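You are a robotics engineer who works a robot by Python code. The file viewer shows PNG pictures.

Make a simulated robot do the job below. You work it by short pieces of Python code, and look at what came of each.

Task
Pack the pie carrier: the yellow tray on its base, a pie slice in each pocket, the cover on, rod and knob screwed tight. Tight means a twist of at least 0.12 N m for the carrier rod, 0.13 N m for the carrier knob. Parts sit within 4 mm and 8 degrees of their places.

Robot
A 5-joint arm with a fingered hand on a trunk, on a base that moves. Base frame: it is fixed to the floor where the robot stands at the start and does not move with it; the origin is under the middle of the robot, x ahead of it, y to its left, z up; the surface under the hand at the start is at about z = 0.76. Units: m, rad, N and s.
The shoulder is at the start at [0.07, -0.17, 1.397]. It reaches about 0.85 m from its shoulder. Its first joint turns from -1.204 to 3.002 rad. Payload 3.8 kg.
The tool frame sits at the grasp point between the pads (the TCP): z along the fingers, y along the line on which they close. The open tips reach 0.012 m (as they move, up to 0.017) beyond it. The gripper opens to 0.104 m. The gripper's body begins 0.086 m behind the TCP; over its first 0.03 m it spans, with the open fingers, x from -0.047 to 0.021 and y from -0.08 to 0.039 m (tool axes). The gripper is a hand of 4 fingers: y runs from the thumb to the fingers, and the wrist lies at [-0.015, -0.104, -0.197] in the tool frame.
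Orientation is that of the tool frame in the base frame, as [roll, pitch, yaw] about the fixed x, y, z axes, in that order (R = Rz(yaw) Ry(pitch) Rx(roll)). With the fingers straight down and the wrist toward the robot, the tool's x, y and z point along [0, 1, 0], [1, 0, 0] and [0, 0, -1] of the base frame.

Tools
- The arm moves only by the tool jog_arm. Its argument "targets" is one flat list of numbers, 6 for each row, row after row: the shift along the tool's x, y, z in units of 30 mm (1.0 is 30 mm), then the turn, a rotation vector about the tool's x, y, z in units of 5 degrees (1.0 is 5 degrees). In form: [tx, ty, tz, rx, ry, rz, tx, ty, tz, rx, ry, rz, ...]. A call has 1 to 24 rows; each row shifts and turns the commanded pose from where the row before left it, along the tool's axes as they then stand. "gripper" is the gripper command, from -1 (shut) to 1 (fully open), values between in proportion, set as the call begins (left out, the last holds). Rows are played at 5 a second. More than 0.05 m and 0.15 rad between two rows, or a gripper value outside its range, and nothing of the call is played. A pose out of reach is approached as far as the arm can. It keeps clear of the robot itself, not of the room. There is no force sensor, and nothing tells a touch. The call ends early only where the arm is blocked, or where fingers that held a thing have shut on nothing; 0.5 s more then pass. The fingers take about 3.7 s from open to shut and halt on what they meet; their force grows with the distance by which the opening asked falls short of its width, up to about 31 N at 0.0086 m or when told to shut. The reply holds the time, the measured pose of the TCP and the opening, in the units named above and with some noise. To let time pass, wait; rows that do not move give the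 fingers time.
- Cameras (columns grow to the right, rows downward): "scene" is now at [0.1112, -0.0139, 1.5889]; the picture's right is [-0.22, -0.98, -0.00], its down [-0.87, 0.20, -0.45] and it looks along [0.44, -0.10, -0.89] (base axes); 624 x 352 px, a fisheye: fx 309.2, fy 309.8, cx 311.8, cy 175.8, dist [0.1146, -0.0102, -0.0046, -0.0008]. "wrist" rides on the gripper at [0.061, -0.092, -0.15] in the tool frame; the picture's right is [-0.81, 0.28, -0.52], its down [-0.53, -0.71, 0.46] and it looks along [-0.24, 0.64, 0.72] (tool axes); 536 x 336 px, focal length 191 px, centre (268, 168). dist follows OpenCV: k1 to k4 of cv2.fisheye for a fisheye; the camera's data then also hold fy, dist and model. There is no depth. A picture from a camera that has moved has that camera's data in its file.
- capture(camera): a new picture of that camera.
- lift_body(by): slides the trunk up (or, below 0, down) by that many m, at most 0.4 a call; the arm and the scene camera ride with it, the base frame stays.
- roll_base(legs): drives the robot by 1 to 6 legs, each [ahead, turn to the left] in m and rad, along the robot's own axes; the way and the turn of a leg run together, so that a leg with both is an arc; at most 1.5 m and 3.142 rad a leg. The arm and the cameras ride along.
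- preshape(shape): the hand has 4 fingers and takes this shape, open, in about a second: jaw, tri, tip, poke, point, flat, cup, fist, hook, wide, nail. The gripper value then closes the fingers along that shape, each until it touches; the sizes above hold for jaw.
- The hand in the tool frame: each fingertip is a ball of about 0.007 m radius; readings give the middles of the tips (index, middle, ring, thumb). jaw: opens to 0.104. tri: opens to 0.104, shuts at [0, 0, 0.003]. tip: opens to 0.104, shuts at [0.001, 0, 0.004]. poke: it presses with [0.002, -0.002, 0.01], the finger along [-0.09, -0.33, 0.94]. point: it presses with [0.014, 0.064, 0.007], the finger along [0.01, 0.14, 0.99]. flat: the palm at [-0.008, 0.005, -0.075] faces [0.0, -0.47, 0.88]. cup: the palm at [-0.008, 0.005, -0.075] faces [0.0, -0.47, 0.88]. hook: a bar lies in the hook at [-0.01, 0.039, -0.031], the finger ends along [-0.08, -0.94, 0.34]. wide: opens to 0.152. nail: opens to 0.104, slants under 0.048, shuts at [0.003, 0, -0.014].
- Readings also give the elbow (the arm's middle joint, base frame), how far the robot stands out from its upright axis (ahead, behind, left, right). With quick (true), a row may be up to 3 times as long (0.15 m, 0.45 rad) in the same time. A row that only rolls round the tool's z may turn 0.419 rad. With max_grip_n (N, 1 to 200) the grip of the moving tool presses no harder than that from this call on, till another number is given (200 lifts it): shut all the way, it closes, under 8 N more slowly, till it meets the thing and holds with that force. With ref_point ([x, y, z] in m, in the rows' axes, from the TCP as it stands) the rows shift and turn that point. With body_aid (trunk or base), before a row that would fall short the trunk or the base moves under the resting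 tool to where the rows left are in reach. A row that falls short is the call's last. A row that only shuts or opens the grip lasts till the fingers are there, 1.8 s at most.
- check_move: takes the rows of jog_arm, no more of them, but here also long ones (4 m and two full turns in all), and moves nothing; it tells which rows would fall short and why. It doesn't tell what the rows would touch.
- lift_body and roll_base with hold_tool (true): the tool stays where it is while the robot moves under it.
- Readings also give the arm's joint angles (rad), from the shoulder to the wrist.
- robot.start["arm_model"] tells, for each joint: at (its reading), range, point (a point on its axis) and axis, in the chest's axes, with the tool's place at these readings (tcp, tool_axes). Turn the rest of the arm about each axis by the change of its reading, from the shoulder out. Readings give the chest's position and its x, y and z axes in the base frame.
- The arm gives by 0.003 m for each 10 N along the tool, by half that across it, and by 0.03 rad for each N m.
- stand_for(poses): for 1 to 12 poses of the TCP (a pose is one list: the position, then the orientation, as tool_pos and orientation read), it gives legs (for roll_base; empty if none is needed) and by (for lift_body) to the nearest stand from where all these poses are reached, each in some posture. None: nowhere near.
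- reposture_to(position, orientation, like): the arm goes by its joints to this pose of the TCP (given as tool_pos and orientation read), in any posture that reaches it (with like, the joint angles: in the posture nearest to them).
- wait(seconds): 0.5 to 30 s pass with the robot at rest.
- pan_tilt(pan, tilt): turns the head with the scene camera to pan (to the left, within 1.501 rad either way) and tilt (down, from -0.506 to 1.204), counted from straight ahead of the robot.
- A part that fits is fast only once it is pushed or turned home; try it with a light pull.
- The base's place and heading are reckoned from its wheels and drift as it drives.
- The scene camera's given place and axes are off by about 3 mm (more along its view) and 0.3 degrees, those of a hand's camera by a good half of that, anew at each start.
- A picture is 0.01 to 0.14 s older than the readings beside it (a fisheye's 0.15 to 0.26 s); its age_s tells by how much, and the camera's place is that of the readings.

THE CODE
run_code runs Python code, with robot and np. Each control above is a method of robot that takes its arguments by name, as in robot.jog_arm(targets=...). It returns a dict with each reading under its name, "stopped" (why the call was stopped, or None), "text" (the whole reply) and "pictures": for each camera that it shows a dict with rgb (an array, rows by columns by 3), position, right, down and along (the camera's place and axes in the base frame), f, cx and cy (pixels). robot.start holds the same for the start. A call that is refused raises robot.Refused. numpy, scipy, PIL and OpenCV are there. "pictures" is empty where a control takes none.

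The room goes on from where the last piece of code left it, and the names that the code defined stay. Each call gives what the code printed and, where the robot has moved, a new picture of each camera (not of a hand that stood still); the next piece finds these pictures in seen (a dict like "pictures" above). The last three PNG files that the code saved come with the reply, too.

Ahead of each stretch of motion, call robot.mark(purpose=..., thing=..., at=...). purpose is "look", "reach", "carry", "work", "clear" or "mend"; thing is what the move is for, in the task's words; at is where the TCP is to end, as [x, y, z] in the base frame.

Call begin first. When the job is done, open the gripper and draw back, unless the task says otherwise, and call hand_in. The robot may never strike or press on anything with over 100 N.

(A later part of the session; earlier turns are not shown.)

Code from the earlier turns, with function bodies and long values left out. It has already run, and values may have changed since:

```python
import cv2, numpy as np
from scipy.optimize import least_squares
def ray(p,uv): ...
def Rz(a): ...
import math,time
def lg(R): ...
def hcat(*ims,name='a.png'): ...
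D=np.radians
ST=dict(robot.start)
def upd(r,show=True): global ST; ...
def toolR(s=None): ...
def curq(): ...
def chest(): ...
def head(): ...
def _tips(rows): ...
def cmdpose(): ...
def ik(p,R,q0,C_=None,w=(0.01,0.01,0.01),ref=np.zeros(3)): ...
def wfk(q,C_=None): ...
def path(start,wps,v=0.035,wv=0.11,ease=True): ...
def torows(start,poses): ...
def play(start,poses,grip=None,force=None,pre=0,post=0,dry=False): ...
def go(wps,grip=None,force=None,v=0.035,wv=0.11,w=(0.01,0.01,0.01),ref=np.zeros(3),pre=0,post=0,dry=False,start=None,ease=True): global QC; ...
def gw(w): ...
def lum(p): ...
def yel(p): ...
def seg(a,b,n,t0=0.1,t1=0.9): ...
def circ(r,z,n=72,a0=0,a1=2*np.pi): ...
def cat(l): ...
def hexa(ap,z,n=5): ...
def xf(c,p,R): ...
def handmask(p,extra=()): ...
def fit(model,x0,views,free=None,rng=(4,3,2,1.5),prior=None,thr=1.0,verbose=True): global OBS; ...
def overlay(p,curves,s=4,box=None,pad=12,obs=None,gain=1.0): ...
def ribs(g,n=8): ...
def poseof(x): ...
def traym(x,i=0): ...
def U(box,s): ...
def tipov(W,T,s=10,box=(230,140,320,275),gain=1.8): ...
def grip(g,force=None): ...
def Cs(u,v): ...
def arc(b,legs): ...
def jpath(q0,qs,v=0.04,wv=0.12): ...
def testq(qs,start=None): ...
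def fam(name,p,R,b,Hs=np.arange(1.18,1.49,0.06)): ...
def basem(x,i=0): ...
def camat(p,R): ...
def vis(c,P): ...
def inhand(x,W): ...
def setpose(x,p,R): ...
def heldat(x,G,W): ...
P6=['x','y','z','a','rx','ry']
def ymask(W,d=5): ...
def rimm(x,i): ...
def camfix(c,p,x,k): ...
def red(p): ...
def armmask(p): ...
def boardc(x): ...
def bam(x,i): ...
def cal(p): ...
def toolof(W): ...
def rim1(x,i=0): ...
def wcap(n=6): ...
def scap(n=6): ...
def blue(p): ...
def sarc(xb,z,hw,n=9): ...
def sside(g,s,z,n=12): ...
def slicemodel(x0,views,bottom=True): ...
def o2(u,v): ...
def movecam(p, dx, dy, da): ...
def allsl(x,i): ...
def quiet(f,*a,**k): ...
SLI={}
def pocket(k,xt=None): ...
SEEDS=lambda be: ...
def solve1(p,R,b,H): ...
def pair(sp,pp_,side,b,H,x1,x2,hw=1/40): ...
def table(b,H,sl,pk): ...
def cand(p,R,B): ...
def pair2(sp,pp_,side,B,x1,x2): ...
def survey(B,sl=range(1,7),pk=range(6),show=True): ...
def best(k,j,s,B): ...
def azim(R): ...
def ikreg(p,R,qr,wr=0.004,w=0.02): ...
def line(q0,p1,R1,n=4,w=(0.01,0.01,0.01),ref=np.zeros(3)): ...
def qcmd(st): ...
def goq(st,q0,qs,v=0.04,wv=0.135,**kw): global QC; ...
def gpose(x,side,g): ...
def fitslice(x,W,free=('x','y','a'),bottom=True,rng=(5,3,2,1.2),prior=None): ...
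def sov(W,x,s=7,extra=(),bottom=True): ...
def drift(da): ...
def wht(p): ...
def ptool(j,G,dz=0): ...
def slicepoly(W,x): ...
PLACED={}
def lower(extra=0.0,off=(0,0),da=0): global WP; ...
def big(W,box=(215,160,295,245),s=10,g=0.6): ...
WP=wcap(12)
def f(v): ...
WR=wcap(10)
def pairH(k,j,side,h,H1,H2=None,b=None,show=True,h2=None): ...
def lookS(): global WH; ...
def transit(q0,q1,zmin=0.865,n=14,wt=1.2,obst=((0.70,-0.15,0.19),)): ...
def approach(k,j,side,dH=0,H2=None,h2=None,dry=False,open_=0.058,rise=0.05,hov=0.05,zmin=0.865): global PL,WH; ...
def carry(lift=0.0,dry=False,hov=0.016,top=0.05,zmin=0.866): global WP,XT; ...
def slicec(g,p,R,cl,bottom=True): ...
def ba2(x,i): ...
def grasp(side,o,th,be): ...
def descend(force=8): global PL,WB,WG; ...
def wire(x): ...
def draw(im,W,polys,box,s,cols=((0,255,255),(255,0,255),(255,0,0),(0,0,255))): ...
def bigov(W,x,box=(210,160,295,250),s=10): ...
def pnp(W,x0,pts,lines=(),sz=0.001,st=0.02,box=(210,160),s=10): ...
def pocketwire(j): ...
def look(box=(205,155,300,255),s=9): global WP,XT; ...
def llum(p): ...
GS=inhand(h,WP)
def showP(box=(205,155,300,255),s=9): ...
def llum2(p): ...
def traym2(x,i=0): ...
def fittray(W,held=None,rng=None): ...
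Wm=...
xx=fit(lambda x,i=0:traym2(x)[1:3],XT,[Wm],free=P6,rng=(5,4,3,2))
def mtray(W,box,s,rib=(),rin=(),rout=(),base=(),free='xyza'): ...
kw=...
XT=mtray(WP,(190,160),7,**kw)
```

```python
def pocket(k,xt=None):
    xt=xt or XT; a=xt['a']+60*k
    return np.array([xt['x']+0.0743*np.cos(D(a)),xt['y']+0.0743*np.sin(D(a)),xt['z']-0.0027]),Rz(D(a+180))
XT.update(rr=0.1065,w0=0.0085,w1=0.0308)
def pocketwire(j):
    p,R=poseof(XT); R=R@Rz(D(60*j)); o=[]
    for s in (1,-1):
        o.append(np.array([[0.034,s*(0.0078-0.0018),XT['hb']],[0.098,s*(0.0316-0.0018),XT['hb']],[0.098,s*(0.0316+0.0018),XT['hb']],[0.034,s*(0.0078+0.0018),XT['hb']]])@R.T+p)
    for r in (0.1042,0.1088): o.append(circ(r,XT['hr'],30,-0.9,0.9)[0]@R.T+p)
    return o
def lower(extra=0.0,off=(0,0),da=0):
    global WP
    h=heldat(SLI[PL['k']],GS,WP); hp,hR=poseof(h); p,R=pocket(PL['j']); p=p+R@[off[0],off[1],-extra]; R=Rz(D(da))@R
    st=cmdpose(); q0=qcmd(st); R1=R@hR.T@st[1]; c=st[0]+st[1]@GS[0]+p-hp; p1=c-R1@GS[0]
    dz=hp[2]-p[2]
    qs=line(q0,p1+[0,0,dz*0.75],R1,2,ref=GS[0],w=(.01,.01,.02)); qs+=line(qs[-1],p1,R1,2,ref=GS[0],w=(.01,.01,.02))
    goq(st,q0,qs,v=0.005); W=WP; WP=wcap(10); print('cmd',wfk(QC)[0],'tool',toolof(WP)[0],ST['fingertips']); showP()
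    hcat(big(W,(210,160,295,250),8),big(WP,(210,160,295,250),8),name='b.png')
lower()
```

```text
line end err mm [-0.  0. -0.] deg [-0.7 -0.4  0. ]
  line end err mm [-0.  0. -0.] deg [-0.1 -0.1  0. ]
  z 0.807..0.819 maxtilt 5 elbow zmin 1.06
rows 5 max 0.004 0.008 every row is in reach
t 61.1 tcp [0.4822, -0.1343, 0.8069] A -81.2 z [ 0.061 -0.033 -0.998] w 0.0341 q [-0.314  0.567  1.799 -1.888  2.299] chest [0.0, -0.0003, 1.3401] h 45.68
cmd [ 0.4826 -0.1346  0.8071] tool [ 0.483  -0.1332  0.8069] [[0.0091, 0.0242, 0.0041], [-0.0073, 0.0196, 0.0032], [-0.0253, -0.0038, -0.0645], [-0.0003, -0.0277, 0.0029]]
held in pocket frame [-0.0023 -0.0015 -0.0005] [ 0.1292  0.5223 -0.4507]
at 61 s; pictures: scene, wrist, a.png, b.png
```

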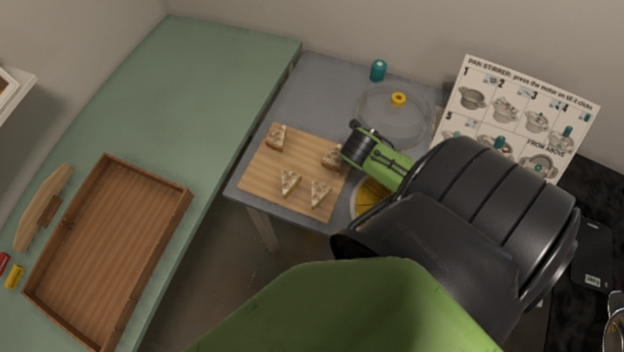

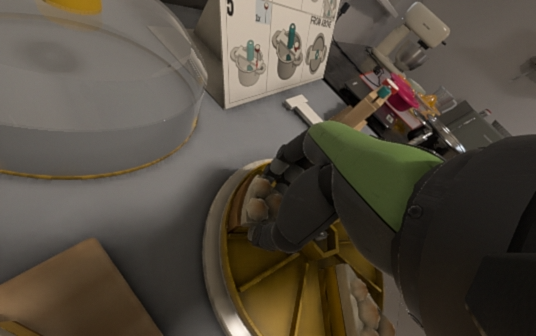

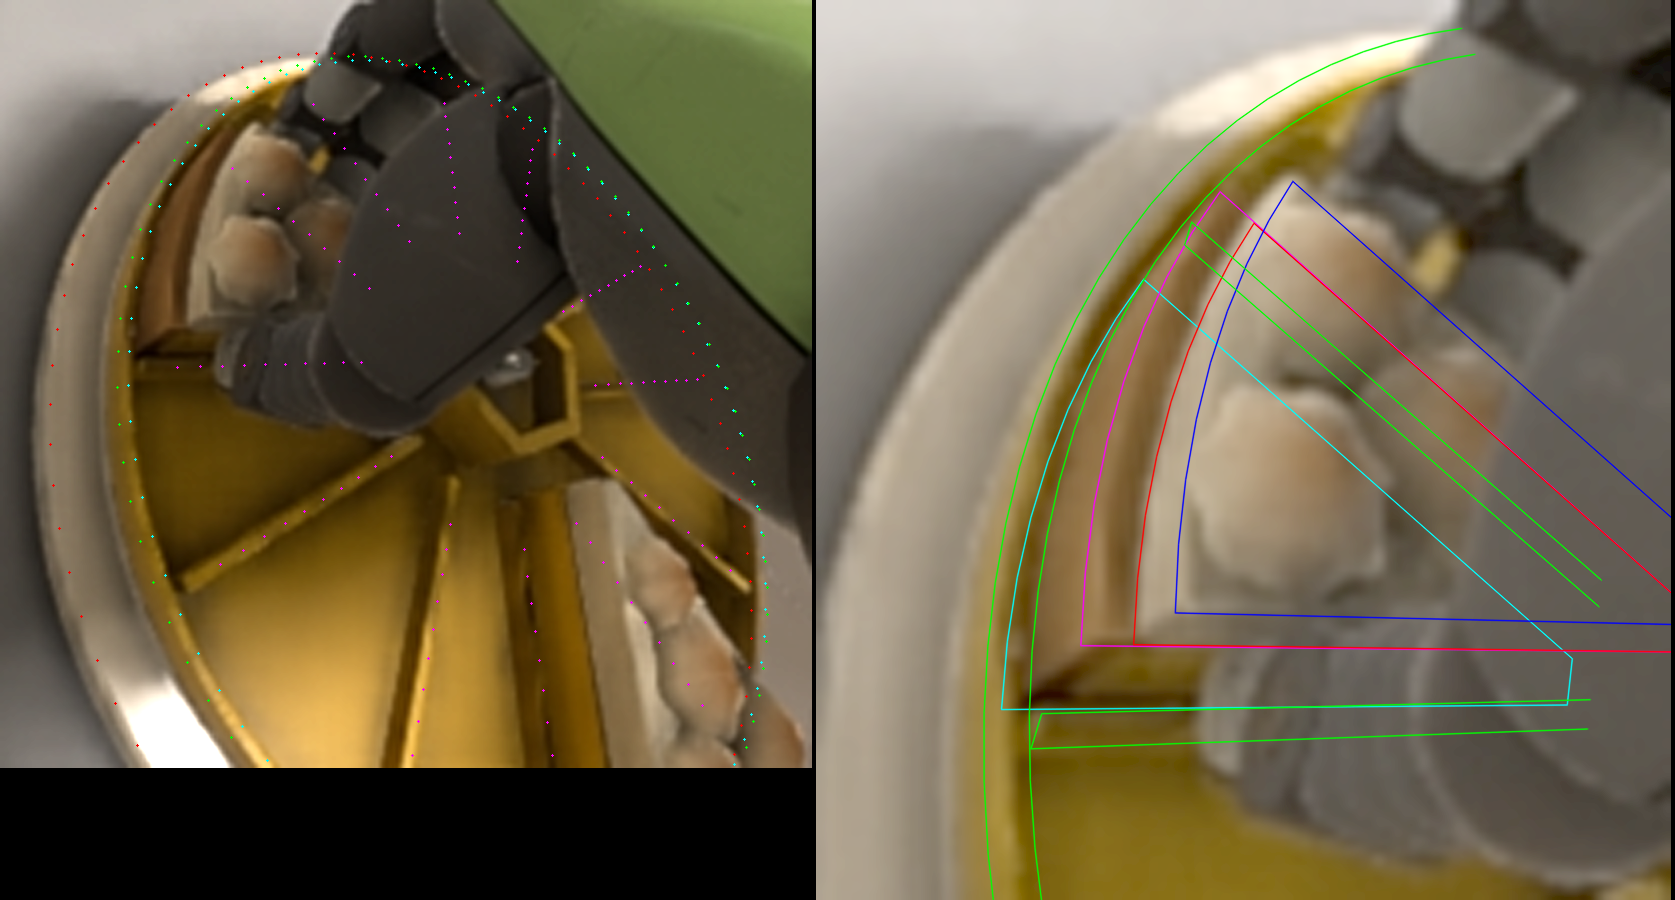

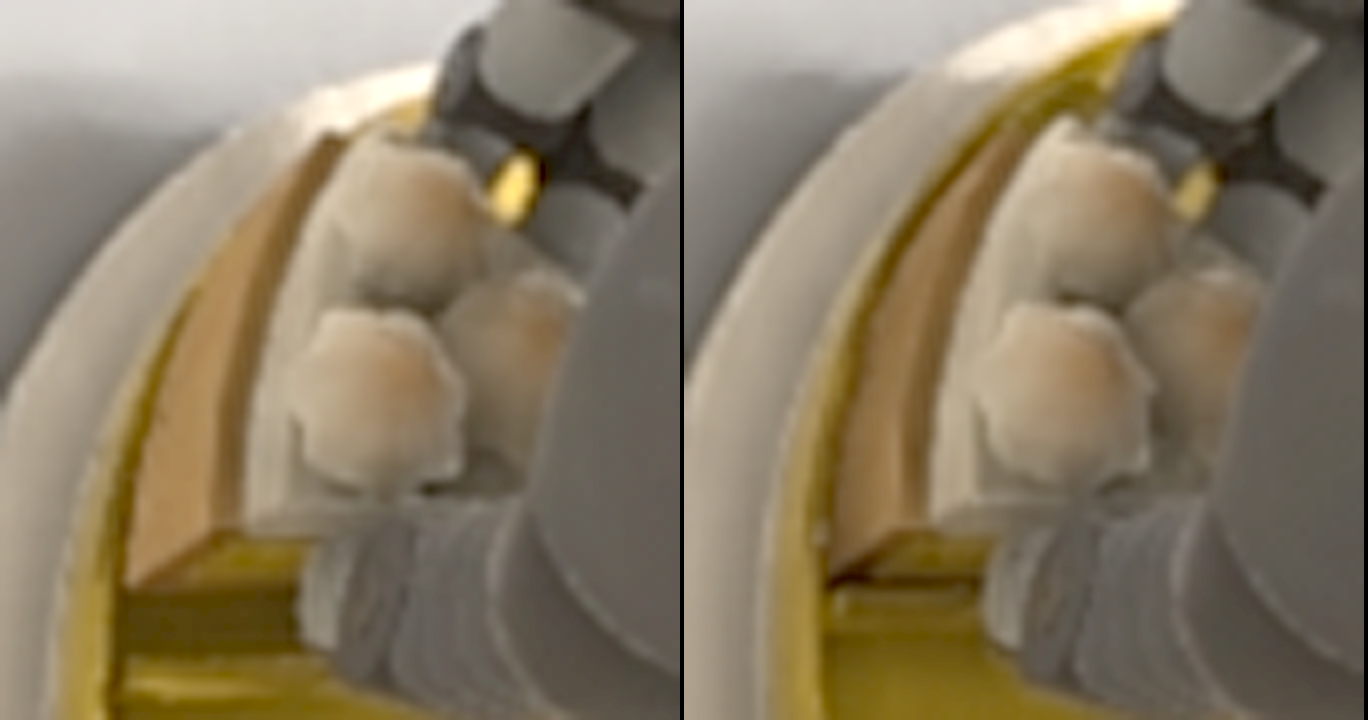

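```python
def release():
    global WR
    robot.mark(purpose='clear',thing='pie slice',at=[float(a) for a in np.array(ST['tool_pos'])+[0,0,0.055]])
    grip(gw(0.052)); WR=wcap(10); p,R=pocket(PL['j']); PLACED[PL['j']]=setpose({},p,R); del SLI[PL['k']]
    hcat(big(WP,(210,160,295,250),8),big(WR,(210,160,295,250),8),name='b.png')
release()
XT.update(x=0.4095,y=-0.1535,z=0.783,a=14.6)
for k in SLI: SLI[k]['x']+=0.001; SLI[k]['y']+=0.002
for h in (60,63):
  for s in (0,-0.02):
    b=arc((0,0,head()),[(s,D(h)-head())])[:2]; print(b)
    pairH(1,3,-1,D(h),1.34,b=b); pairH(3,1,1,D(h),1.31,b=b); pairH(3,1,1,D(h),1.30,b=b);pairH(6,4,-1,D(h),1.30,b=b,h2=D(25))
pairH(3,5,-1,head(),1.39);pairH(3,5,-1,head(),1.41)
for h in (64,68,72): pairH(5,5,-1,D(h),1.30,h2=D(33)); pairH(5,4,-1,D(h),1.30,h2=D(20));
for h in (10,20,30): pairH(5,4,-1,D(70),1.30,h2=D(h))
```

```text
t 62.3 tcp [0.4813, -0.1348, 0.8058] A -81.2 z [ 0.06  -0.035 -0.998] w 0.0511 q [-0.314  0.565  1.798 -1.888  2.299] chest [0.0002, -0.0003, 1.3401] h 45.68
[[0.009, 0.0324, 0.0037], [-0.0089, 0.0334, 0.0039], [-0.0245, -0.0066, -0.0573], [0.0002, -0.0345, 0.0032]]
[0. 0.]
S1 P3 -1 h60.0 60.0 H1.340 1.340 cost 5.43 res 1.8 [ 0.6   0.35  0.7  -1.85  2.73] [-1.04  0.58  2.14 -1.57  2.81] [0.9 4.8 3. ]
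S3 P1 +1 h60.0 60.0 H1.310 1.310 cost 1.59 res 0.4 [-0.85  1.11  1.88 -0.48  0.98] [-0.78  0.75  2.16 -1.67  1.89] [ 10.6 -11.6   0.7]
S3 P1 +1 h60.0 60.0 H1.300 1.300 cost 1.69 res 0.7 [-0.91  1.24  1.87 -0.4   1.07] [-0.86  0.82  2.21 -1.59  1.94] [ 6.3 -9.5  1.5]
S6 P4 -1 h60.0 25.0 H1.300 1.300 cost 29.23 res 4.1 [-0.91  0.98  2.1  -0.52  0.75] [-0.66  0.75  2.18 -1.29  1.25] [-3.  -7.2  2.1]
[-0.012  -0.0159]
S1 P3 -1 h60.0 60.0 H1.340 1.340 cost 14.37 res 2.9 [ 0.61  0.35  0.71 -1.79  2.76] [-1.04  0.6   2.15 -1.52  2.85] [1.3 7.2 6.5]
S3 P1 +1 h60.0 60.0 H1.310 1.310 cost 2.92 res 0.4 [-0.71  0.97  1.89 -0.66  0.79] [-0.6   0.67  2.08 -1.84  1.73] [ 13.5 -17.7  -0.1]
S3 P1 +1 h60.0 60.0 H1.300 1.300 cost 1.86 res 0.4 [-0.79  1.09  1.9  -0.55  0.94] [-0.67  0.72  2.14 -1.78  1.81] [ 11.5 -14.   -0.7]
S6 P4 -1 h60.0 25.0 H1.300 1.300 cost 64.40 res 5.7 [-0.84  0.92  2.08 -0.54  0.68] [-0.58  0.68  2.17 -1.34  1.15] [-3.  -8.4  1.2]
[0. 0.]
S1 P3 -1 h63.0 63.0 H1.340 1.340 cost 1.26 res 0.9 [ 0.63  0.39  0.6  -1.84  2.71] [-1.04  0.55  2.12 -1.62  2.81] [ 1.9  3.6 -0.3]
S3 P1 +1 h63.0 63.0 H1.310 1.310 cost 12.15 res 2.6 [-0.95  1.24  1.84 -0.38  0.99] [-0.92  0.84  2.18 -1.51  1.91] [ -0.1 -12.3   3.7]
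S3 P1 +1 h63.0 63.0 H1.300 1.300 cost 38.83 res 5.2 [-0.94  1.24  1.93 -0.55  0.86] [-0.84  0.8   2.19 -1.66  1.71] [ -3.  -19.8   5.2]
S6 P4 -1 h63.0 25.0 H1.300 1.300 cost 3.20 res 1.2 [-1.02  1.19  2.04 -0.35  0.98] [-0.76  0.85  2.17 -1.1   1.36] [ 2.  -1.4  2.9]
[-0.0116 -0.0162]
S1 P3 -1 h63.0 63.0 H1.340 1.340 cost 5.99 res 2.0 [ 0.63  0.38  0.62 -1.79  2.75] [-1.04  0.58  2.13 -1.57  2.86] [1.6 6.5 3.2]
S3 P1 +1 h63.0 63.0 H1.310 1.310 cost 0.70 res 0.2 [-0.91  1.22  1.78 -0.28  1.16] [-0.89  0.84  2.16 -1.52  2.06] [ 7.2 -5.6  0.9]
S3 P1 +1 h63.0 63.0 H1.300 1.300 cost 12.75 res 2.9 [-0.91  1.24  1.87 -0.44  0.95] [-0.81  0.81  2.18 -1.64  1.79] [ -0.4 -15.4   2.3]
S6 P4 -1 h63.0 25.0 H1.300 1.300 cost 14.91 res 3.0 [-0.96  1.15  2.01 -0.33  1.04] [-0.69  0.77  2.17 -1.15  1.36] [-3.   1.   1.4]
S3 P5 -1 h45.7 45.7 H1.390 1.390 cost 1.81 res 0.3 [ 0.34  0.3   0.98 -1.87  2.46] [-0.93  0.95  1.55 -0.05  0.88] [ 1.8 -5.1  2.8]
S3 P5 -1 h45.7 45.7 H1.410 1.410 cost 1.42 res 0.2 [ 0.42  0.29  0.75 -1.77  2.44] [-0.85  0.85  1.49 -0.06  0.77] [ 0.6 -7.7  1.7]
S5 P5 -1 h64.0 33.0 H1.300 1.300 cost 13.80 res 2.3 [-0.56  0.6   2.1  -0.95  0.08] [-0.8   1.02  2.05 -0.78  0.6 ] [ -3. -25.   6.]
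S5 P4 -1 h64.0 20.0 H1.300 1.300 cost 122.24 res 9.9 [-0.55  0.59  2.11 -0.98  0.1 ] [-0.38  0.53  2.12 -1.58  0.76] [ -3.  -20.9   8. ]
S5 P5 -1 h68.0 33.0 H1.300 1.300 cost 39.72 res 3.3 [-0.89  1.11  1.8   0.05  1.11] [-0.93  1.24  1.6   0.3   1.24] [-3.  12.4 -8. ]
S5 P4 -1 h68.0 20.0 H1.300 1.300 cost 67.09 res 6.5 [-0.87  1.07  1.96 -0.3   0.95] [-0.64  0.71  2.17 -1.14  1.2 ] [-3.  -0.5 -1.7]
S5 P5 -1 h72.0 33.0 H1.300 1.300 cost 5.77 res 1.0 [-0.95  1.18  1.7   0.2   1.27] [-0.93  1.24  1.58  0.34  1.29] [-3.  16.9 -6.5]
S5 P4 -1 h72.0 20.0 H1.300 1.300 cost 2.68 res 1.3 [-0.98  1.24  1.92 -0.21  1.05] [-0.67  0.74  2.16 -1.04  1.14] [ 4.4 -0.1  0.6]
S5 P4 -1 h70.0 10.0 H1.300 1.300 cost 4.78 res 1.3 [-0.93  1.17  1.86 -0.05  0.98] [-0.53  0.51  2.12 -0.93  0.76] [ 5.9  2.4 -5.4]
S5 P4 -1 h70.0 20.0 H1.300 1.300 cost 25.22 res 4.1 [-0.93  1.16  1.93 -0.23  1.04] [-0.66  0.73  2.16 -1.08  1.21] [-0.1  0.9 -0.7]
S5 P4 -1 h70.0 30.0 H1.300 1.300 cost 24.90 res 3.1 [-0.7   0.78  2.12 -0.92  0.38] [-0.57  0.69  2.15 -1.59  1.07] [ -3.  -22.3   8. ]
at 62 s; pictures: scene, wrist, b.png
```

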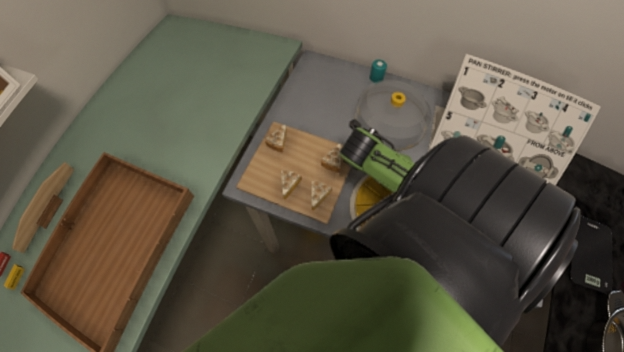

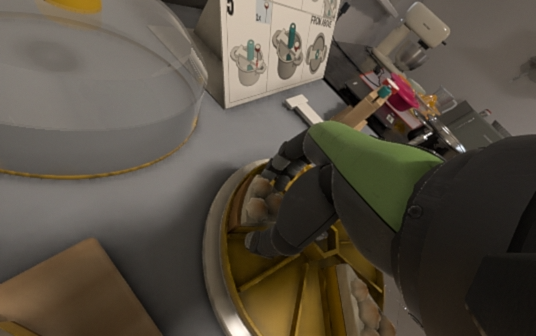

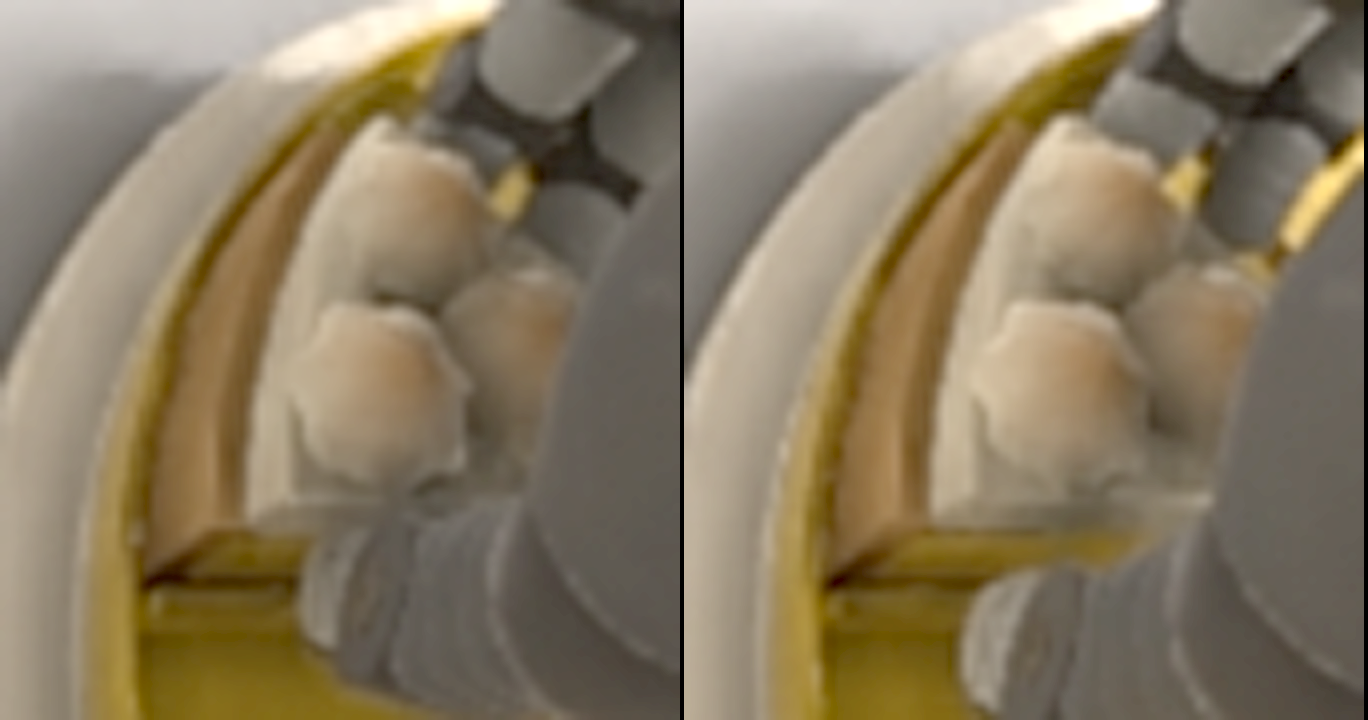

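```python
for h in (53,55,57): pairH(3,5,-1,D(h),1.43); pairH(5,1,1,D(h),1.43,1.27); pairH(5,1,1,D(h),1.43,1.28)
upd(robot.lift_body(by=0.09))
W17=wcap(10); XT=fittray(W17)
for j in PLACED:
    x=fitslice(setpose({},*pocket(j)),W17,bottom=False,rng=(3,2,1.5)); p,R=pocket(j); print(j,R.T@(poseof(x)[0]-p),x['a']-setpose({},p,R)['a'])
def allov(W,box,s):
    im=big(W,box,s,0.7)
    for j in PLACED: draw(im,W,wire(setpose({},*pocket(j)))[3:],box,s)
    return im
hcat(allov(W17,(170,170,350,336),7))
```

```text
S3 P5 -1 h53.0 53.0 H1.430 1.430 cost 0.10 res 0.1 [ 0.29  0.35  0.83 -1.71  2.54] [-0.87  0.79  1.23  0.27  0.84] [ 4.6 -0.9 -0.4]
S5 P1 +1 h53.0 53.0 H1.430 1.270 cost 1.14 res 0.2 [ 0.4   0.16  0.78 -1.8   2.66] [-0.72  0.79  2.3  -1.71  1.8 ] [ 8.7 -7.6  1.3]
S5 P1 +1 h53.0 53.0 H1.430 1.280 cost 1.51 res 0.3 [ 0.38  0.16  0.82 -1.8   2.67] [-0.73  0.78  2.27 -1.67  1.8 ] [ 8.8 -7.   2.1]
S3 P5 -1 h55.0 55.0 H1.430 1.430 cost 0.04 res 0.0 [ 0.24  0.37  0.89 -1.71  2.59] [-0.88  0.79  1.16  0.37  0.87] [ 5.4  1.6 -1. ]
S5 P1 +1 h55.0 55.0 H1.430 1.270 cost 0.68 res 0.2 [ 0.36  0.18  0.82 -1.81  2.67] [-0.81  0.85  2.31 -1.65  1.91] [ 7.5 -6.2  0.7]
S5 P1 +1 h55.0 55.0 H1.430 1.280 cost 1.01 res 0.3 [ 0.34  0.18  0.86 -1.81  2.68] [-0.81  0.84  2.28 -1.61  1.91] [ 7.5 -5.5  1.5]
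S3 P5 -1 h57.0 57.0 H1.430 1.430 cost 0.10 res 0.0 [ 0.19  0.38  0.94 -1.72  2.63] [-0.88  0.78  1.08  0.47  0.91] [ 6.   4.1 -1.7]
S5 P1 +1 h57.0 57.0 H1.430 1.270 cost 0.46 res 0.2 [ 0.32  0.2   0.88 -1.82  2.7 ] [-0.91  0.93  2.32 -1.59  2.05] [ 6.4 -4.3  0.5]
S5 P1 +1 h57.0 57.0 H1.430 1.280 cost 0.84 res 0.3 [ 0.3   0.2   0.92 -1.82  2.7 ] [-0.91  0.91  2.29 -1.54  2.05] [ 6.2 -3.7  1.4]
t 63.9 tcp [0.4831, -0.1343, 0.8964] A -81.2 z [ 0.06  -0.035 -0.998] w 0.0516 q [-0.314  0.565  1.798 -1.888  2.299] chest [0.001, 0.0002, 1.4293] h 45.68
x=0.4080(0.0001)  y=-0.1532(0.0001)  z=0.7855(0.0002)  a=14.6240(0.0700)
  n/rms [(45, 0.54), (54, 0.31), (33, 0.73), (12, 0.26)]
x=0.3584(0.0002)  y=-0.0989(0.0002)  a=-46.8647(0.4952)
2 [0.0008 0.0028 0.    ] -1.488622864261771
x=0.4823(0.0001)  y=-0.1334(0.0002)  a=-165.0026(0.4679)
0 [-0.0026 -0.0004  0.    ] 0.3734690060016419
at 64 s; pictures: scene, wrist, a.png
```

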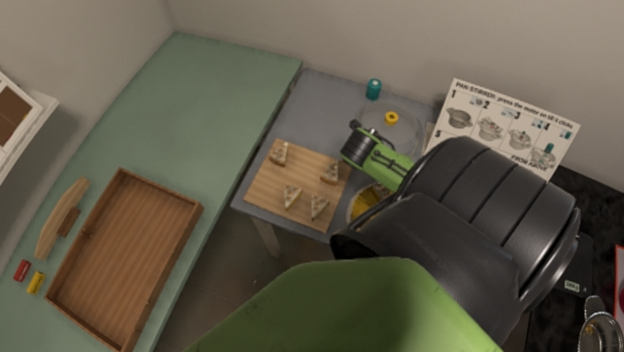

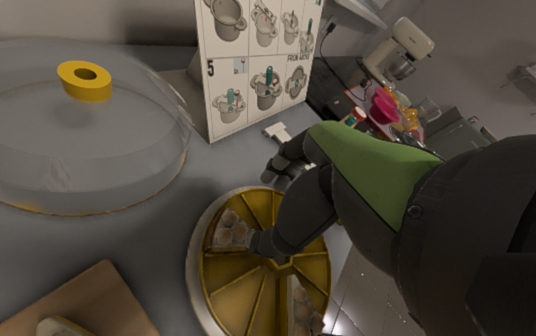

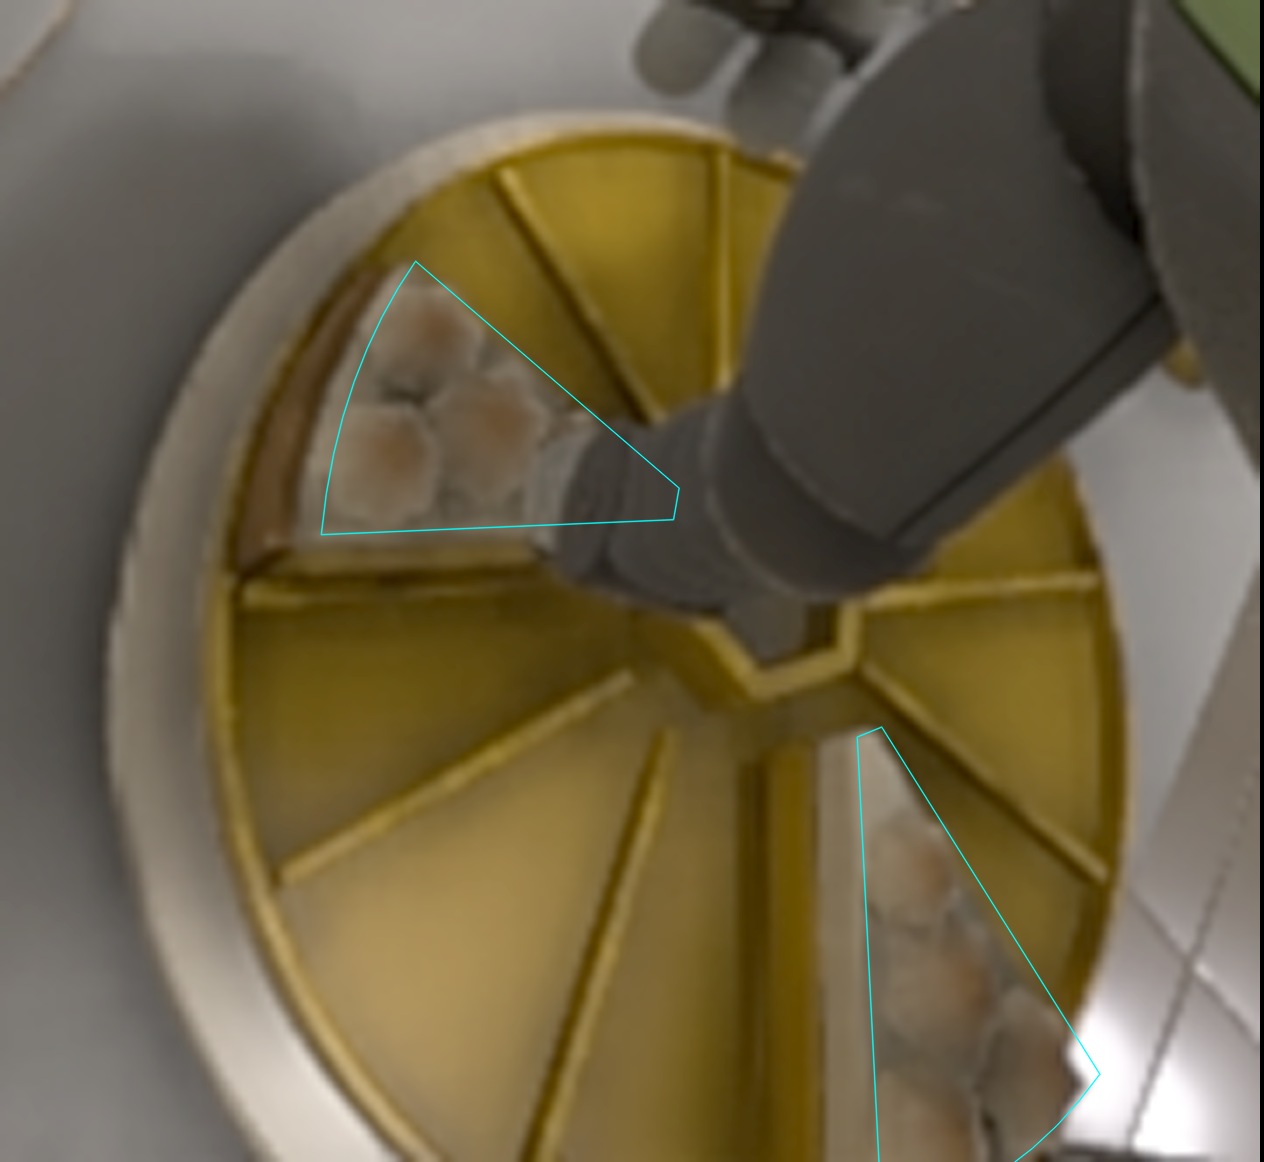

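```python
XT.update(x=0.411,y=-0.154,z=0.783)
robot.mark(purpose='reach',thing='pie slice',at=[0.531,0.02,0.80])
upd(robot.roll_base(legs=[[0,float(D(56)-head())]]))
approach(3,5,-1,rise=0,zmin=0.85,hov=0.04)
hcat(sov(WH,SLI[3]),bigov(WH,SLI[3],(190,160,290,260),8))
```

```text
t 65.2 tcp [0.4979, -0.0455, 0.8962] A -70.8 z [ 0.065 -0.023 -0.998] w 0.0516 q [-0.318  0.567  1.801 -1.89   2.299] chest [0.0011, 0.0003, 1.43] h 56.14
S3 P5 -1 h56.1 56.1 H1.430 1.430 cost 0.05 res 0.0 [ 0.21  0.38  0.92 -1.72  2.61] [-0.88  0.78  1.11  0.43  0.89] [ 5.8  3.  -1.5]
  z 0.839..0.891 maxtilt 5 elbow zmin 1.12
rows 6 max 0.020 0.120 every row is in reach
t 66.8 tcp [0.5291, 0.0202, 0.84] A -102.7 z [ 0.055 -0.07  -0.996] w 0.0572 q [ 0.15   0.403  1.141 -1.901  2.606] chest [0.0009, 0.0008, 1.43] h 56.09
x=0.5305(0.0001)  y=0.0215(0.0001)  a=-18.5729(0.2974)
moved by -0.0011625909209944663 0.0017533183510498908 0.6753653622238573
x=0.5291(0.0002)  y=0.0159(0.0005)  z=0.7628(0.0010)  a=-18.4442(0.2961)
at 67 s; pictures: scene, wrist, a.png
```

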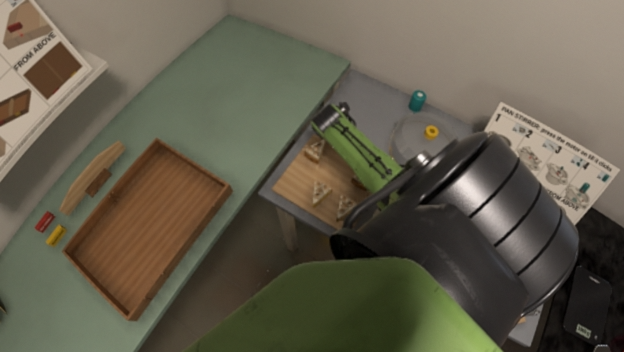

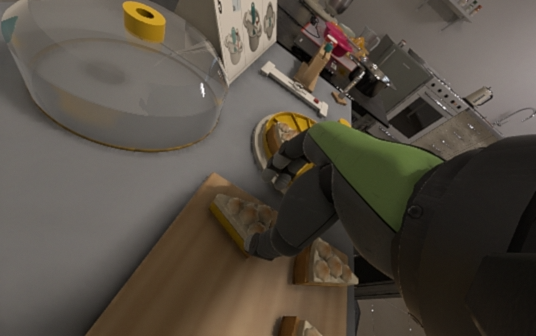

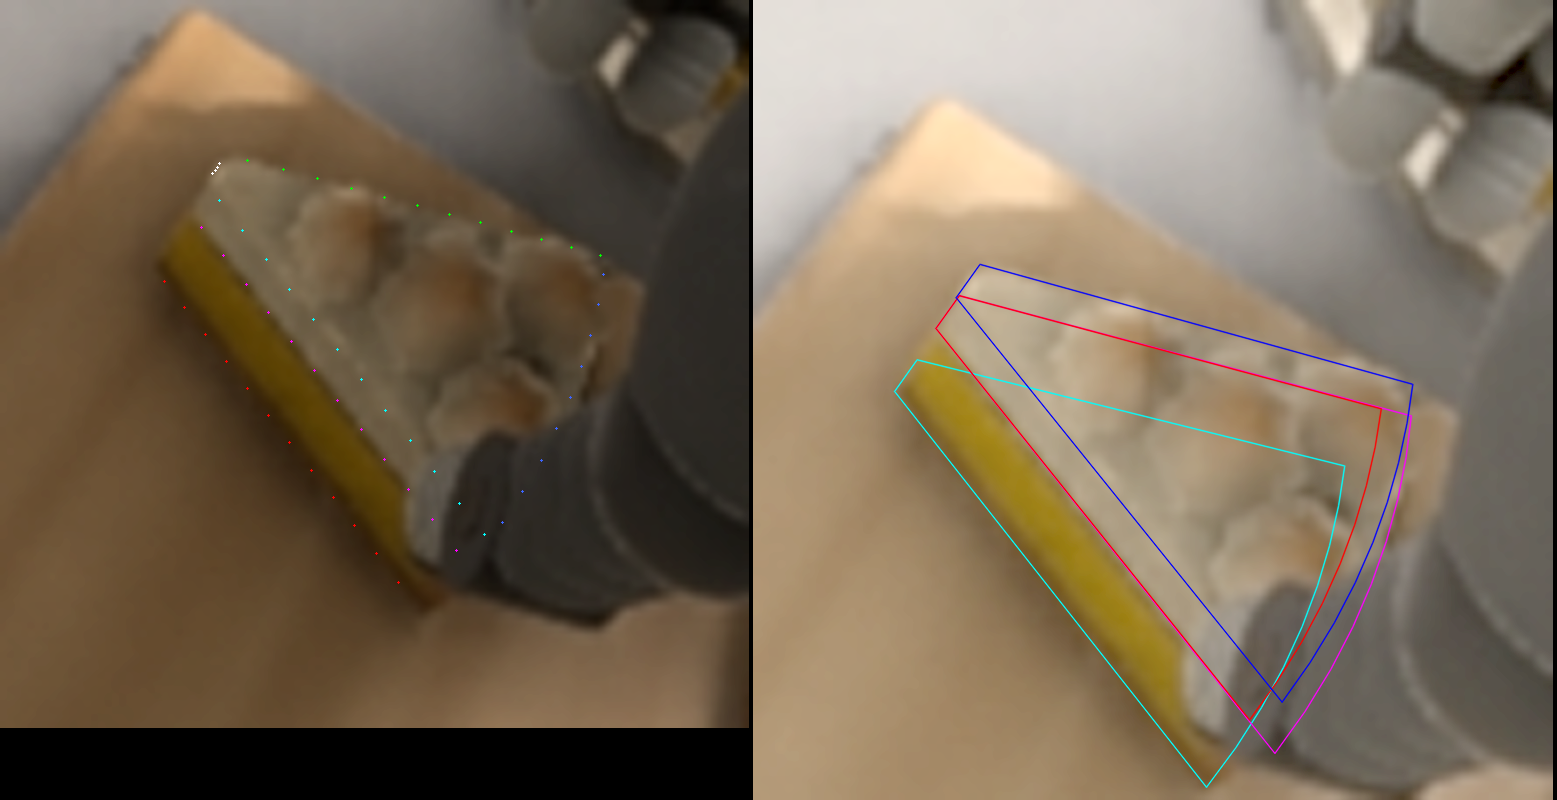

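```python
def bigov(W,x,box=(210,160,295,250),s=10): return draw(big(W,box,s,0.8),W,wire(x),box,s)
descend()
```

```text
S3 P5 -1 h56.1 56.1 H1.430 1.430 cost 0.05 res 0.0 [ 0.2   0.37  0.93 -1.72  2.6 ] [-0.88  0.78  1.12  0.42  0.89] [ 5.7  2.8 -1.2]
cmd-meas [-0.0006 -0.0021 -0.0003]
  line end err mm [ 0.  0. -0.] deg [-1.3 -0.6  0.6]
  line end err mm [ 0.  0. -0.] deg [-0.1 -0.   0. ]
  z 0.799..0.832 maxtilt 5 elbow zmin 1.12
rows 4 max 0.014 0.014 every row is in reach
t 68.0 tcp [0.5271, 0.02, 0.7993] A -102.7 z [ 0.046 -0.031 -0.998] w 0.0572 q [ 0.195  0.377  0.942 -1.724  2.602] chest [0.0006, -0.0012, 1.4293] h 56.09
aim [0.5281 0.0213 0.7986] at [0.5281 0.0201 0.7979]
x=0.5302(0.0001)  y=0.0212(0.0002)  a=-19.0331(0.3538)
t 69.7 tcp [0.5269, 0.0197, 0.7993] A -102.6 z [ 0.044 -0.035 -0.998] w 0.0354 q [ 0.194  0.377  0.944 -1.724  2.602] chest [0.0007, -0.0012, 1.4293] h 56.09
[[0.0086, 0.021, 0.0041], [-0.0081, 0.0255, 0.0032], [-0.0251, -0.0057, -0.0608], [0.0002, -0.0282, 0.003]]
x=0.5300(0.0002)  y=0.0205(0.0002)  a=-18.9378(0.5039)
at 70 s; pictures: scene, wrist, a.png
```

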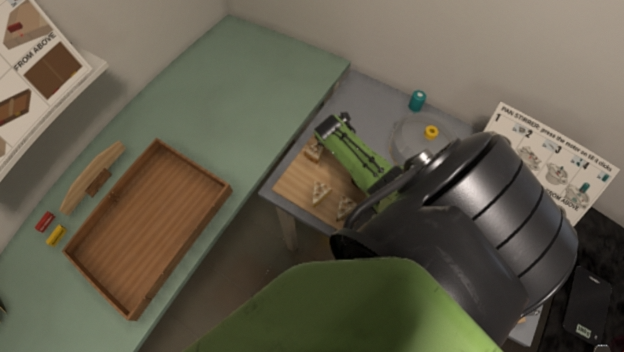

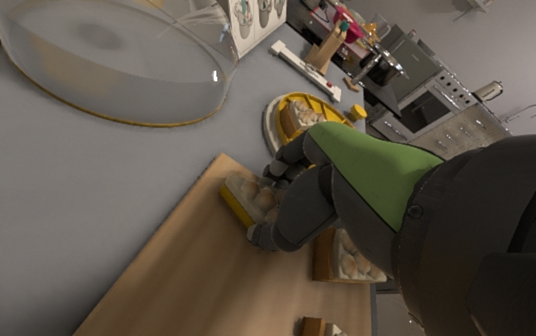

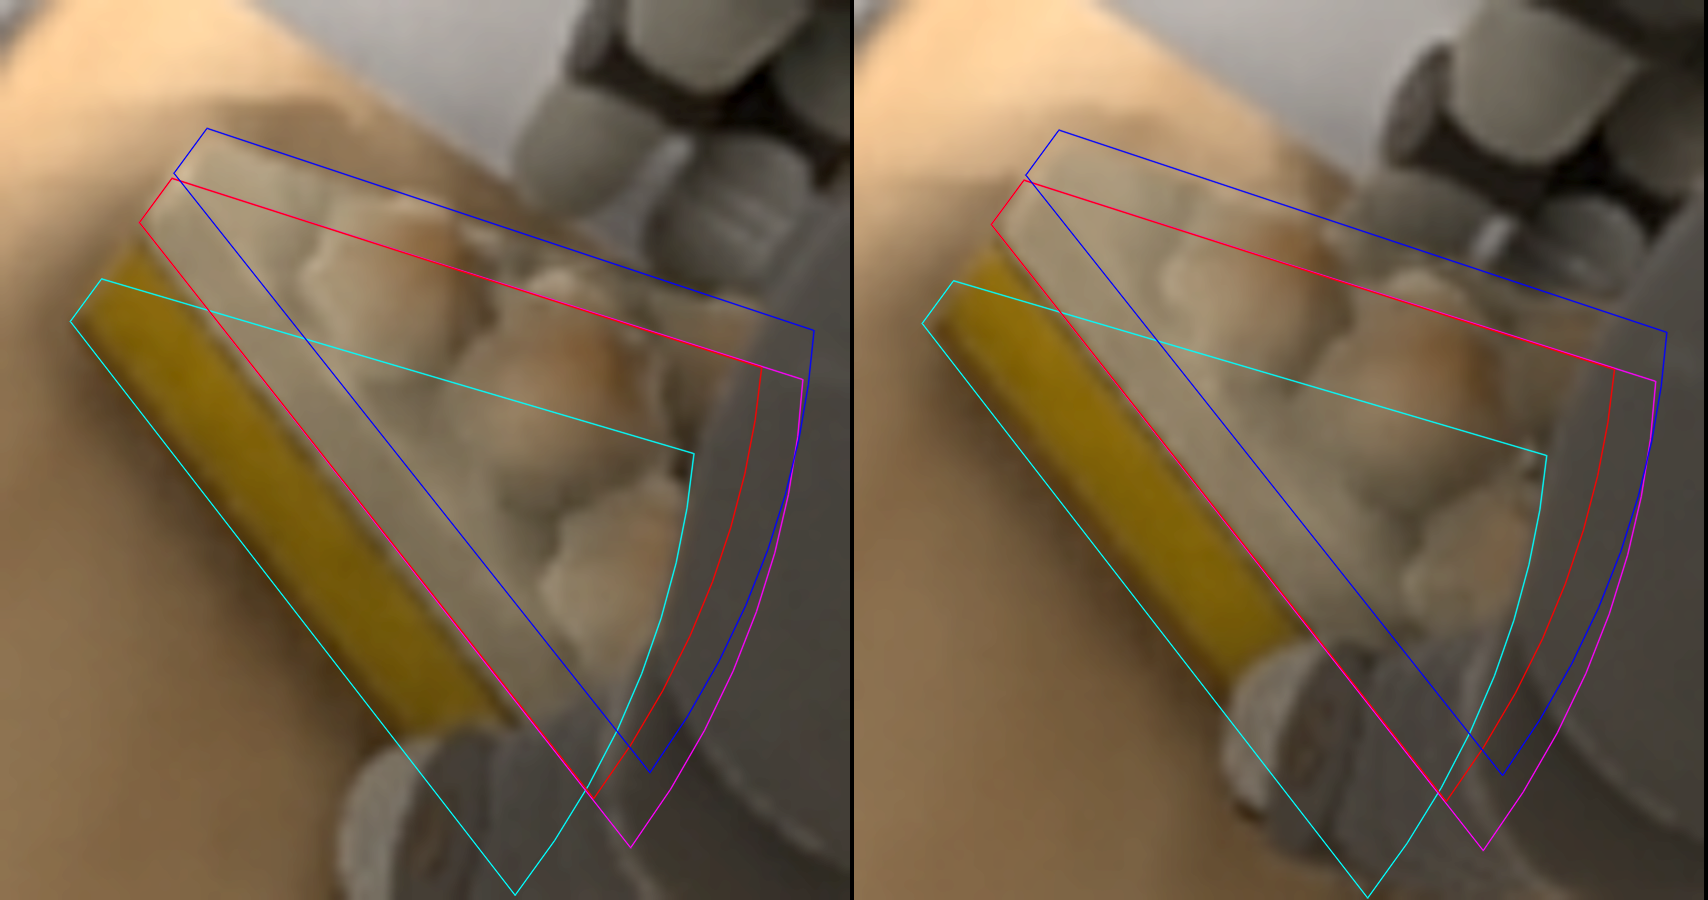

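```python
GS=inhand(SLI[3],WG); print(GS[0])
def look():
    global WP,XT
    WP=wcap(10); h=heldat(SLI[PL['k']],GS,WP); XT=fittray(WP,h); print('tips',ST['fingertips'],'cmd',wfk(QC)[0],'tool',toolof(WP)[0]); showP()
    hcat(bigov(WP,h),name='b.png')
carry(lift=0.04,zmin=0.872,top=0.055,dry=True)
```

```text
[ 0.0006 -0.0015  0.0246]
  line end err mm [ 0.  0. -0.] deg [-1.6 -0.7  0.7]
  line end err mm [ 0.  0. -0.] deg [0. 2. 1.]
  z 0.814..0.872 maxtilt 12 elbow zmin 1.12
    [0.528 0.02  0.814] A -103 tilt 4 [ 0.17  0.38  1.03 -1.79  2.6 ]
    [0.531 0.017 0.843] A -100 tilt 5 [ 0.12  0.41  1.19 -1.9   2.58]
    [0.541 0.009 0.865] A -93 tilt 5 [ 0.05  0.46  1.35 -1.91  2.48]
    [0.546 0.001 0.87 ] A -86 tilt 5 [-0.03  0.49  1.44 -1.86  2.4 ]
    [ 0.547 -0.006  0.872] A -78 tilt 6 [-0.1   0.52  1.52 -1.8   2.33]
    [ 0.549 -0.013  0.871] A -71 tilt 7 [-0.17  0.55  1.58 -1.72  2.26]
    [ 0.549 -0.019  0.872] A -63 tilt 7 [-0.24  0.58  1.63 -1.64  2.2 ]
    [ 0.55  -0.026  0.871] A -56 tilt 8 [-0.31  0.61  1.68 -1.54  2.14]
    [ 0.548 -0.031  0.872] A -48 tilt 8 [-0.38  0.64  1.71 -1.45  2.08]
    [ 0.547 -0.037  0.872] A -41 tilt 8 [-0.44  0.68  1.74 -1.35  2.03]
    [ 0.544 -0.042  0.872] A -34 tilt 8 [-0.51  0.72  1.76 -1.24  1.97]
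    [ 0.542 -0.047  0.872] A -26 tilt 8 [-0.57  0.76  1.77 -1.13  1.93]
    [ 0.538 -0.052  0.872] A -19 tilt 8 [-0.63  0.8   1.78 -1.03  1.88]
    [ 0.536 -0.058  0.872] A -11 tilt 7 [-0.69  0.84  1.77 -0.91  1.83]
    [ 0.532 -0.064  0.872] A -4 tilt 7 [-0.75  0.89  1.77 -0.8   1.78]
    [ 0.529 -0.071  0.872] A 4 tilt 7 [-0.8   0.93  1.75 -0.68  1.73]
    [ 0.525 -0.078  0.871] A 11 tilt 7 [-0.85  0.98  1.72 -0.56  1.68]
    [ 0.521 -0.087  0.871] A 19 tilt 8 [-0.9   1.02  1.69 -0.43  1.63]
    [ 0.517 -0.098  0.871] A 26 tilt 8 [-0.94  1.06  1.65 -0.3   1.57]
    [ 0.512 -0.11   0.871] A 33 tilt 9 [-0.99  1.09  1.6  -0.16  1.5 ]
    [ 0.505 -0.126  0.871] A 41 tilt 11 [-1.03  1.12  1.54 -0.    1.42]
    [ 0.496 -0.149  0.871] A 48 tilt 12 [-1.06  1.12  1.46  0.17  1.33]
    [ 0.483 -0.178  0.871] A 55 tilt 12 [-1.09  1.09  1.37  0.35  1.22]
    [ 0.47  -0.205  0.86 ] A 55 tilt 11 [-1.07  1.01  1.27  0.46  1.13]
    [ 0.467 -0.207  0.83 ] A 52 tilt 6 [-0.97  0.88  1.21  0.42  0.99]
    [ 0.466 -0.207  0.821] A 52 tilt 4 [-0.94  0.84  1.18  0.41  0.95]
rows 26 max 0.032 0.130 every row is in reach
at 70 s; pictures: scene, wrist
```

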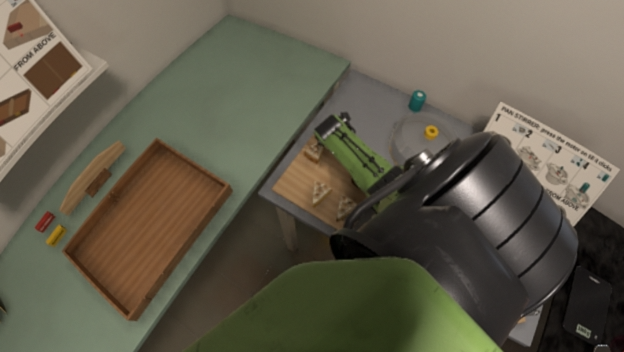

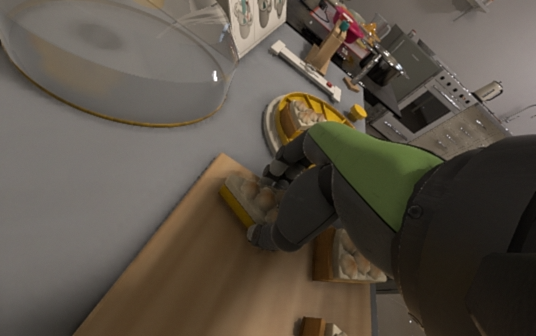

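```python
goq.__defaults__=(0.04,0.148)
carry(lift=0.04,zmin=0.872,top=0.055)
```

```text
line end err mm [ 0.  0. -0.] deg [-1.6 -0.7  0.7]
  line end err mm [ 0.  0. -0.] deg [0. 2. 1.]
  z 0.815..0.872 maxtilt 12 elbow zmin 1.12
rows 24 max 0.032 0.144 every row is in reach
t 75.1 tcp [0.4652, -0.2091, 0.8227] A 51.9 z [-0.066  0.044 -0.997] w 0.0354 q [-0.942  0.85   1.182  0.414  0.955] chest [0.001, -0.0014, 1.4293] h 56.09
x=0.4125(0.0000)  y=-0.1529(0.0001)  z=0.7814(0.0001)  a=14.4335(0.0533)
  n/rms [(49, 0.37), (68, 0.52), (19, 0.8), (42, 1.08)]
tips [[0.0086, 0.021, 0.0041], [-0.0086, 0.0256, 0.0045], [-0.0257, -0.0044, -0.0655], [0.0002, -0.0282, 0.003]] cmd [ 0.4663 -0.2072  0.8206] tool [ 0.4674 -0.2093  0.8202]
held in pocket frame [-0.0021  0.0022  0.0171] [ 1.5624 -1.4378  1.4139]
at 75 s; pictures: scene, wrist, a.png, b.png
```

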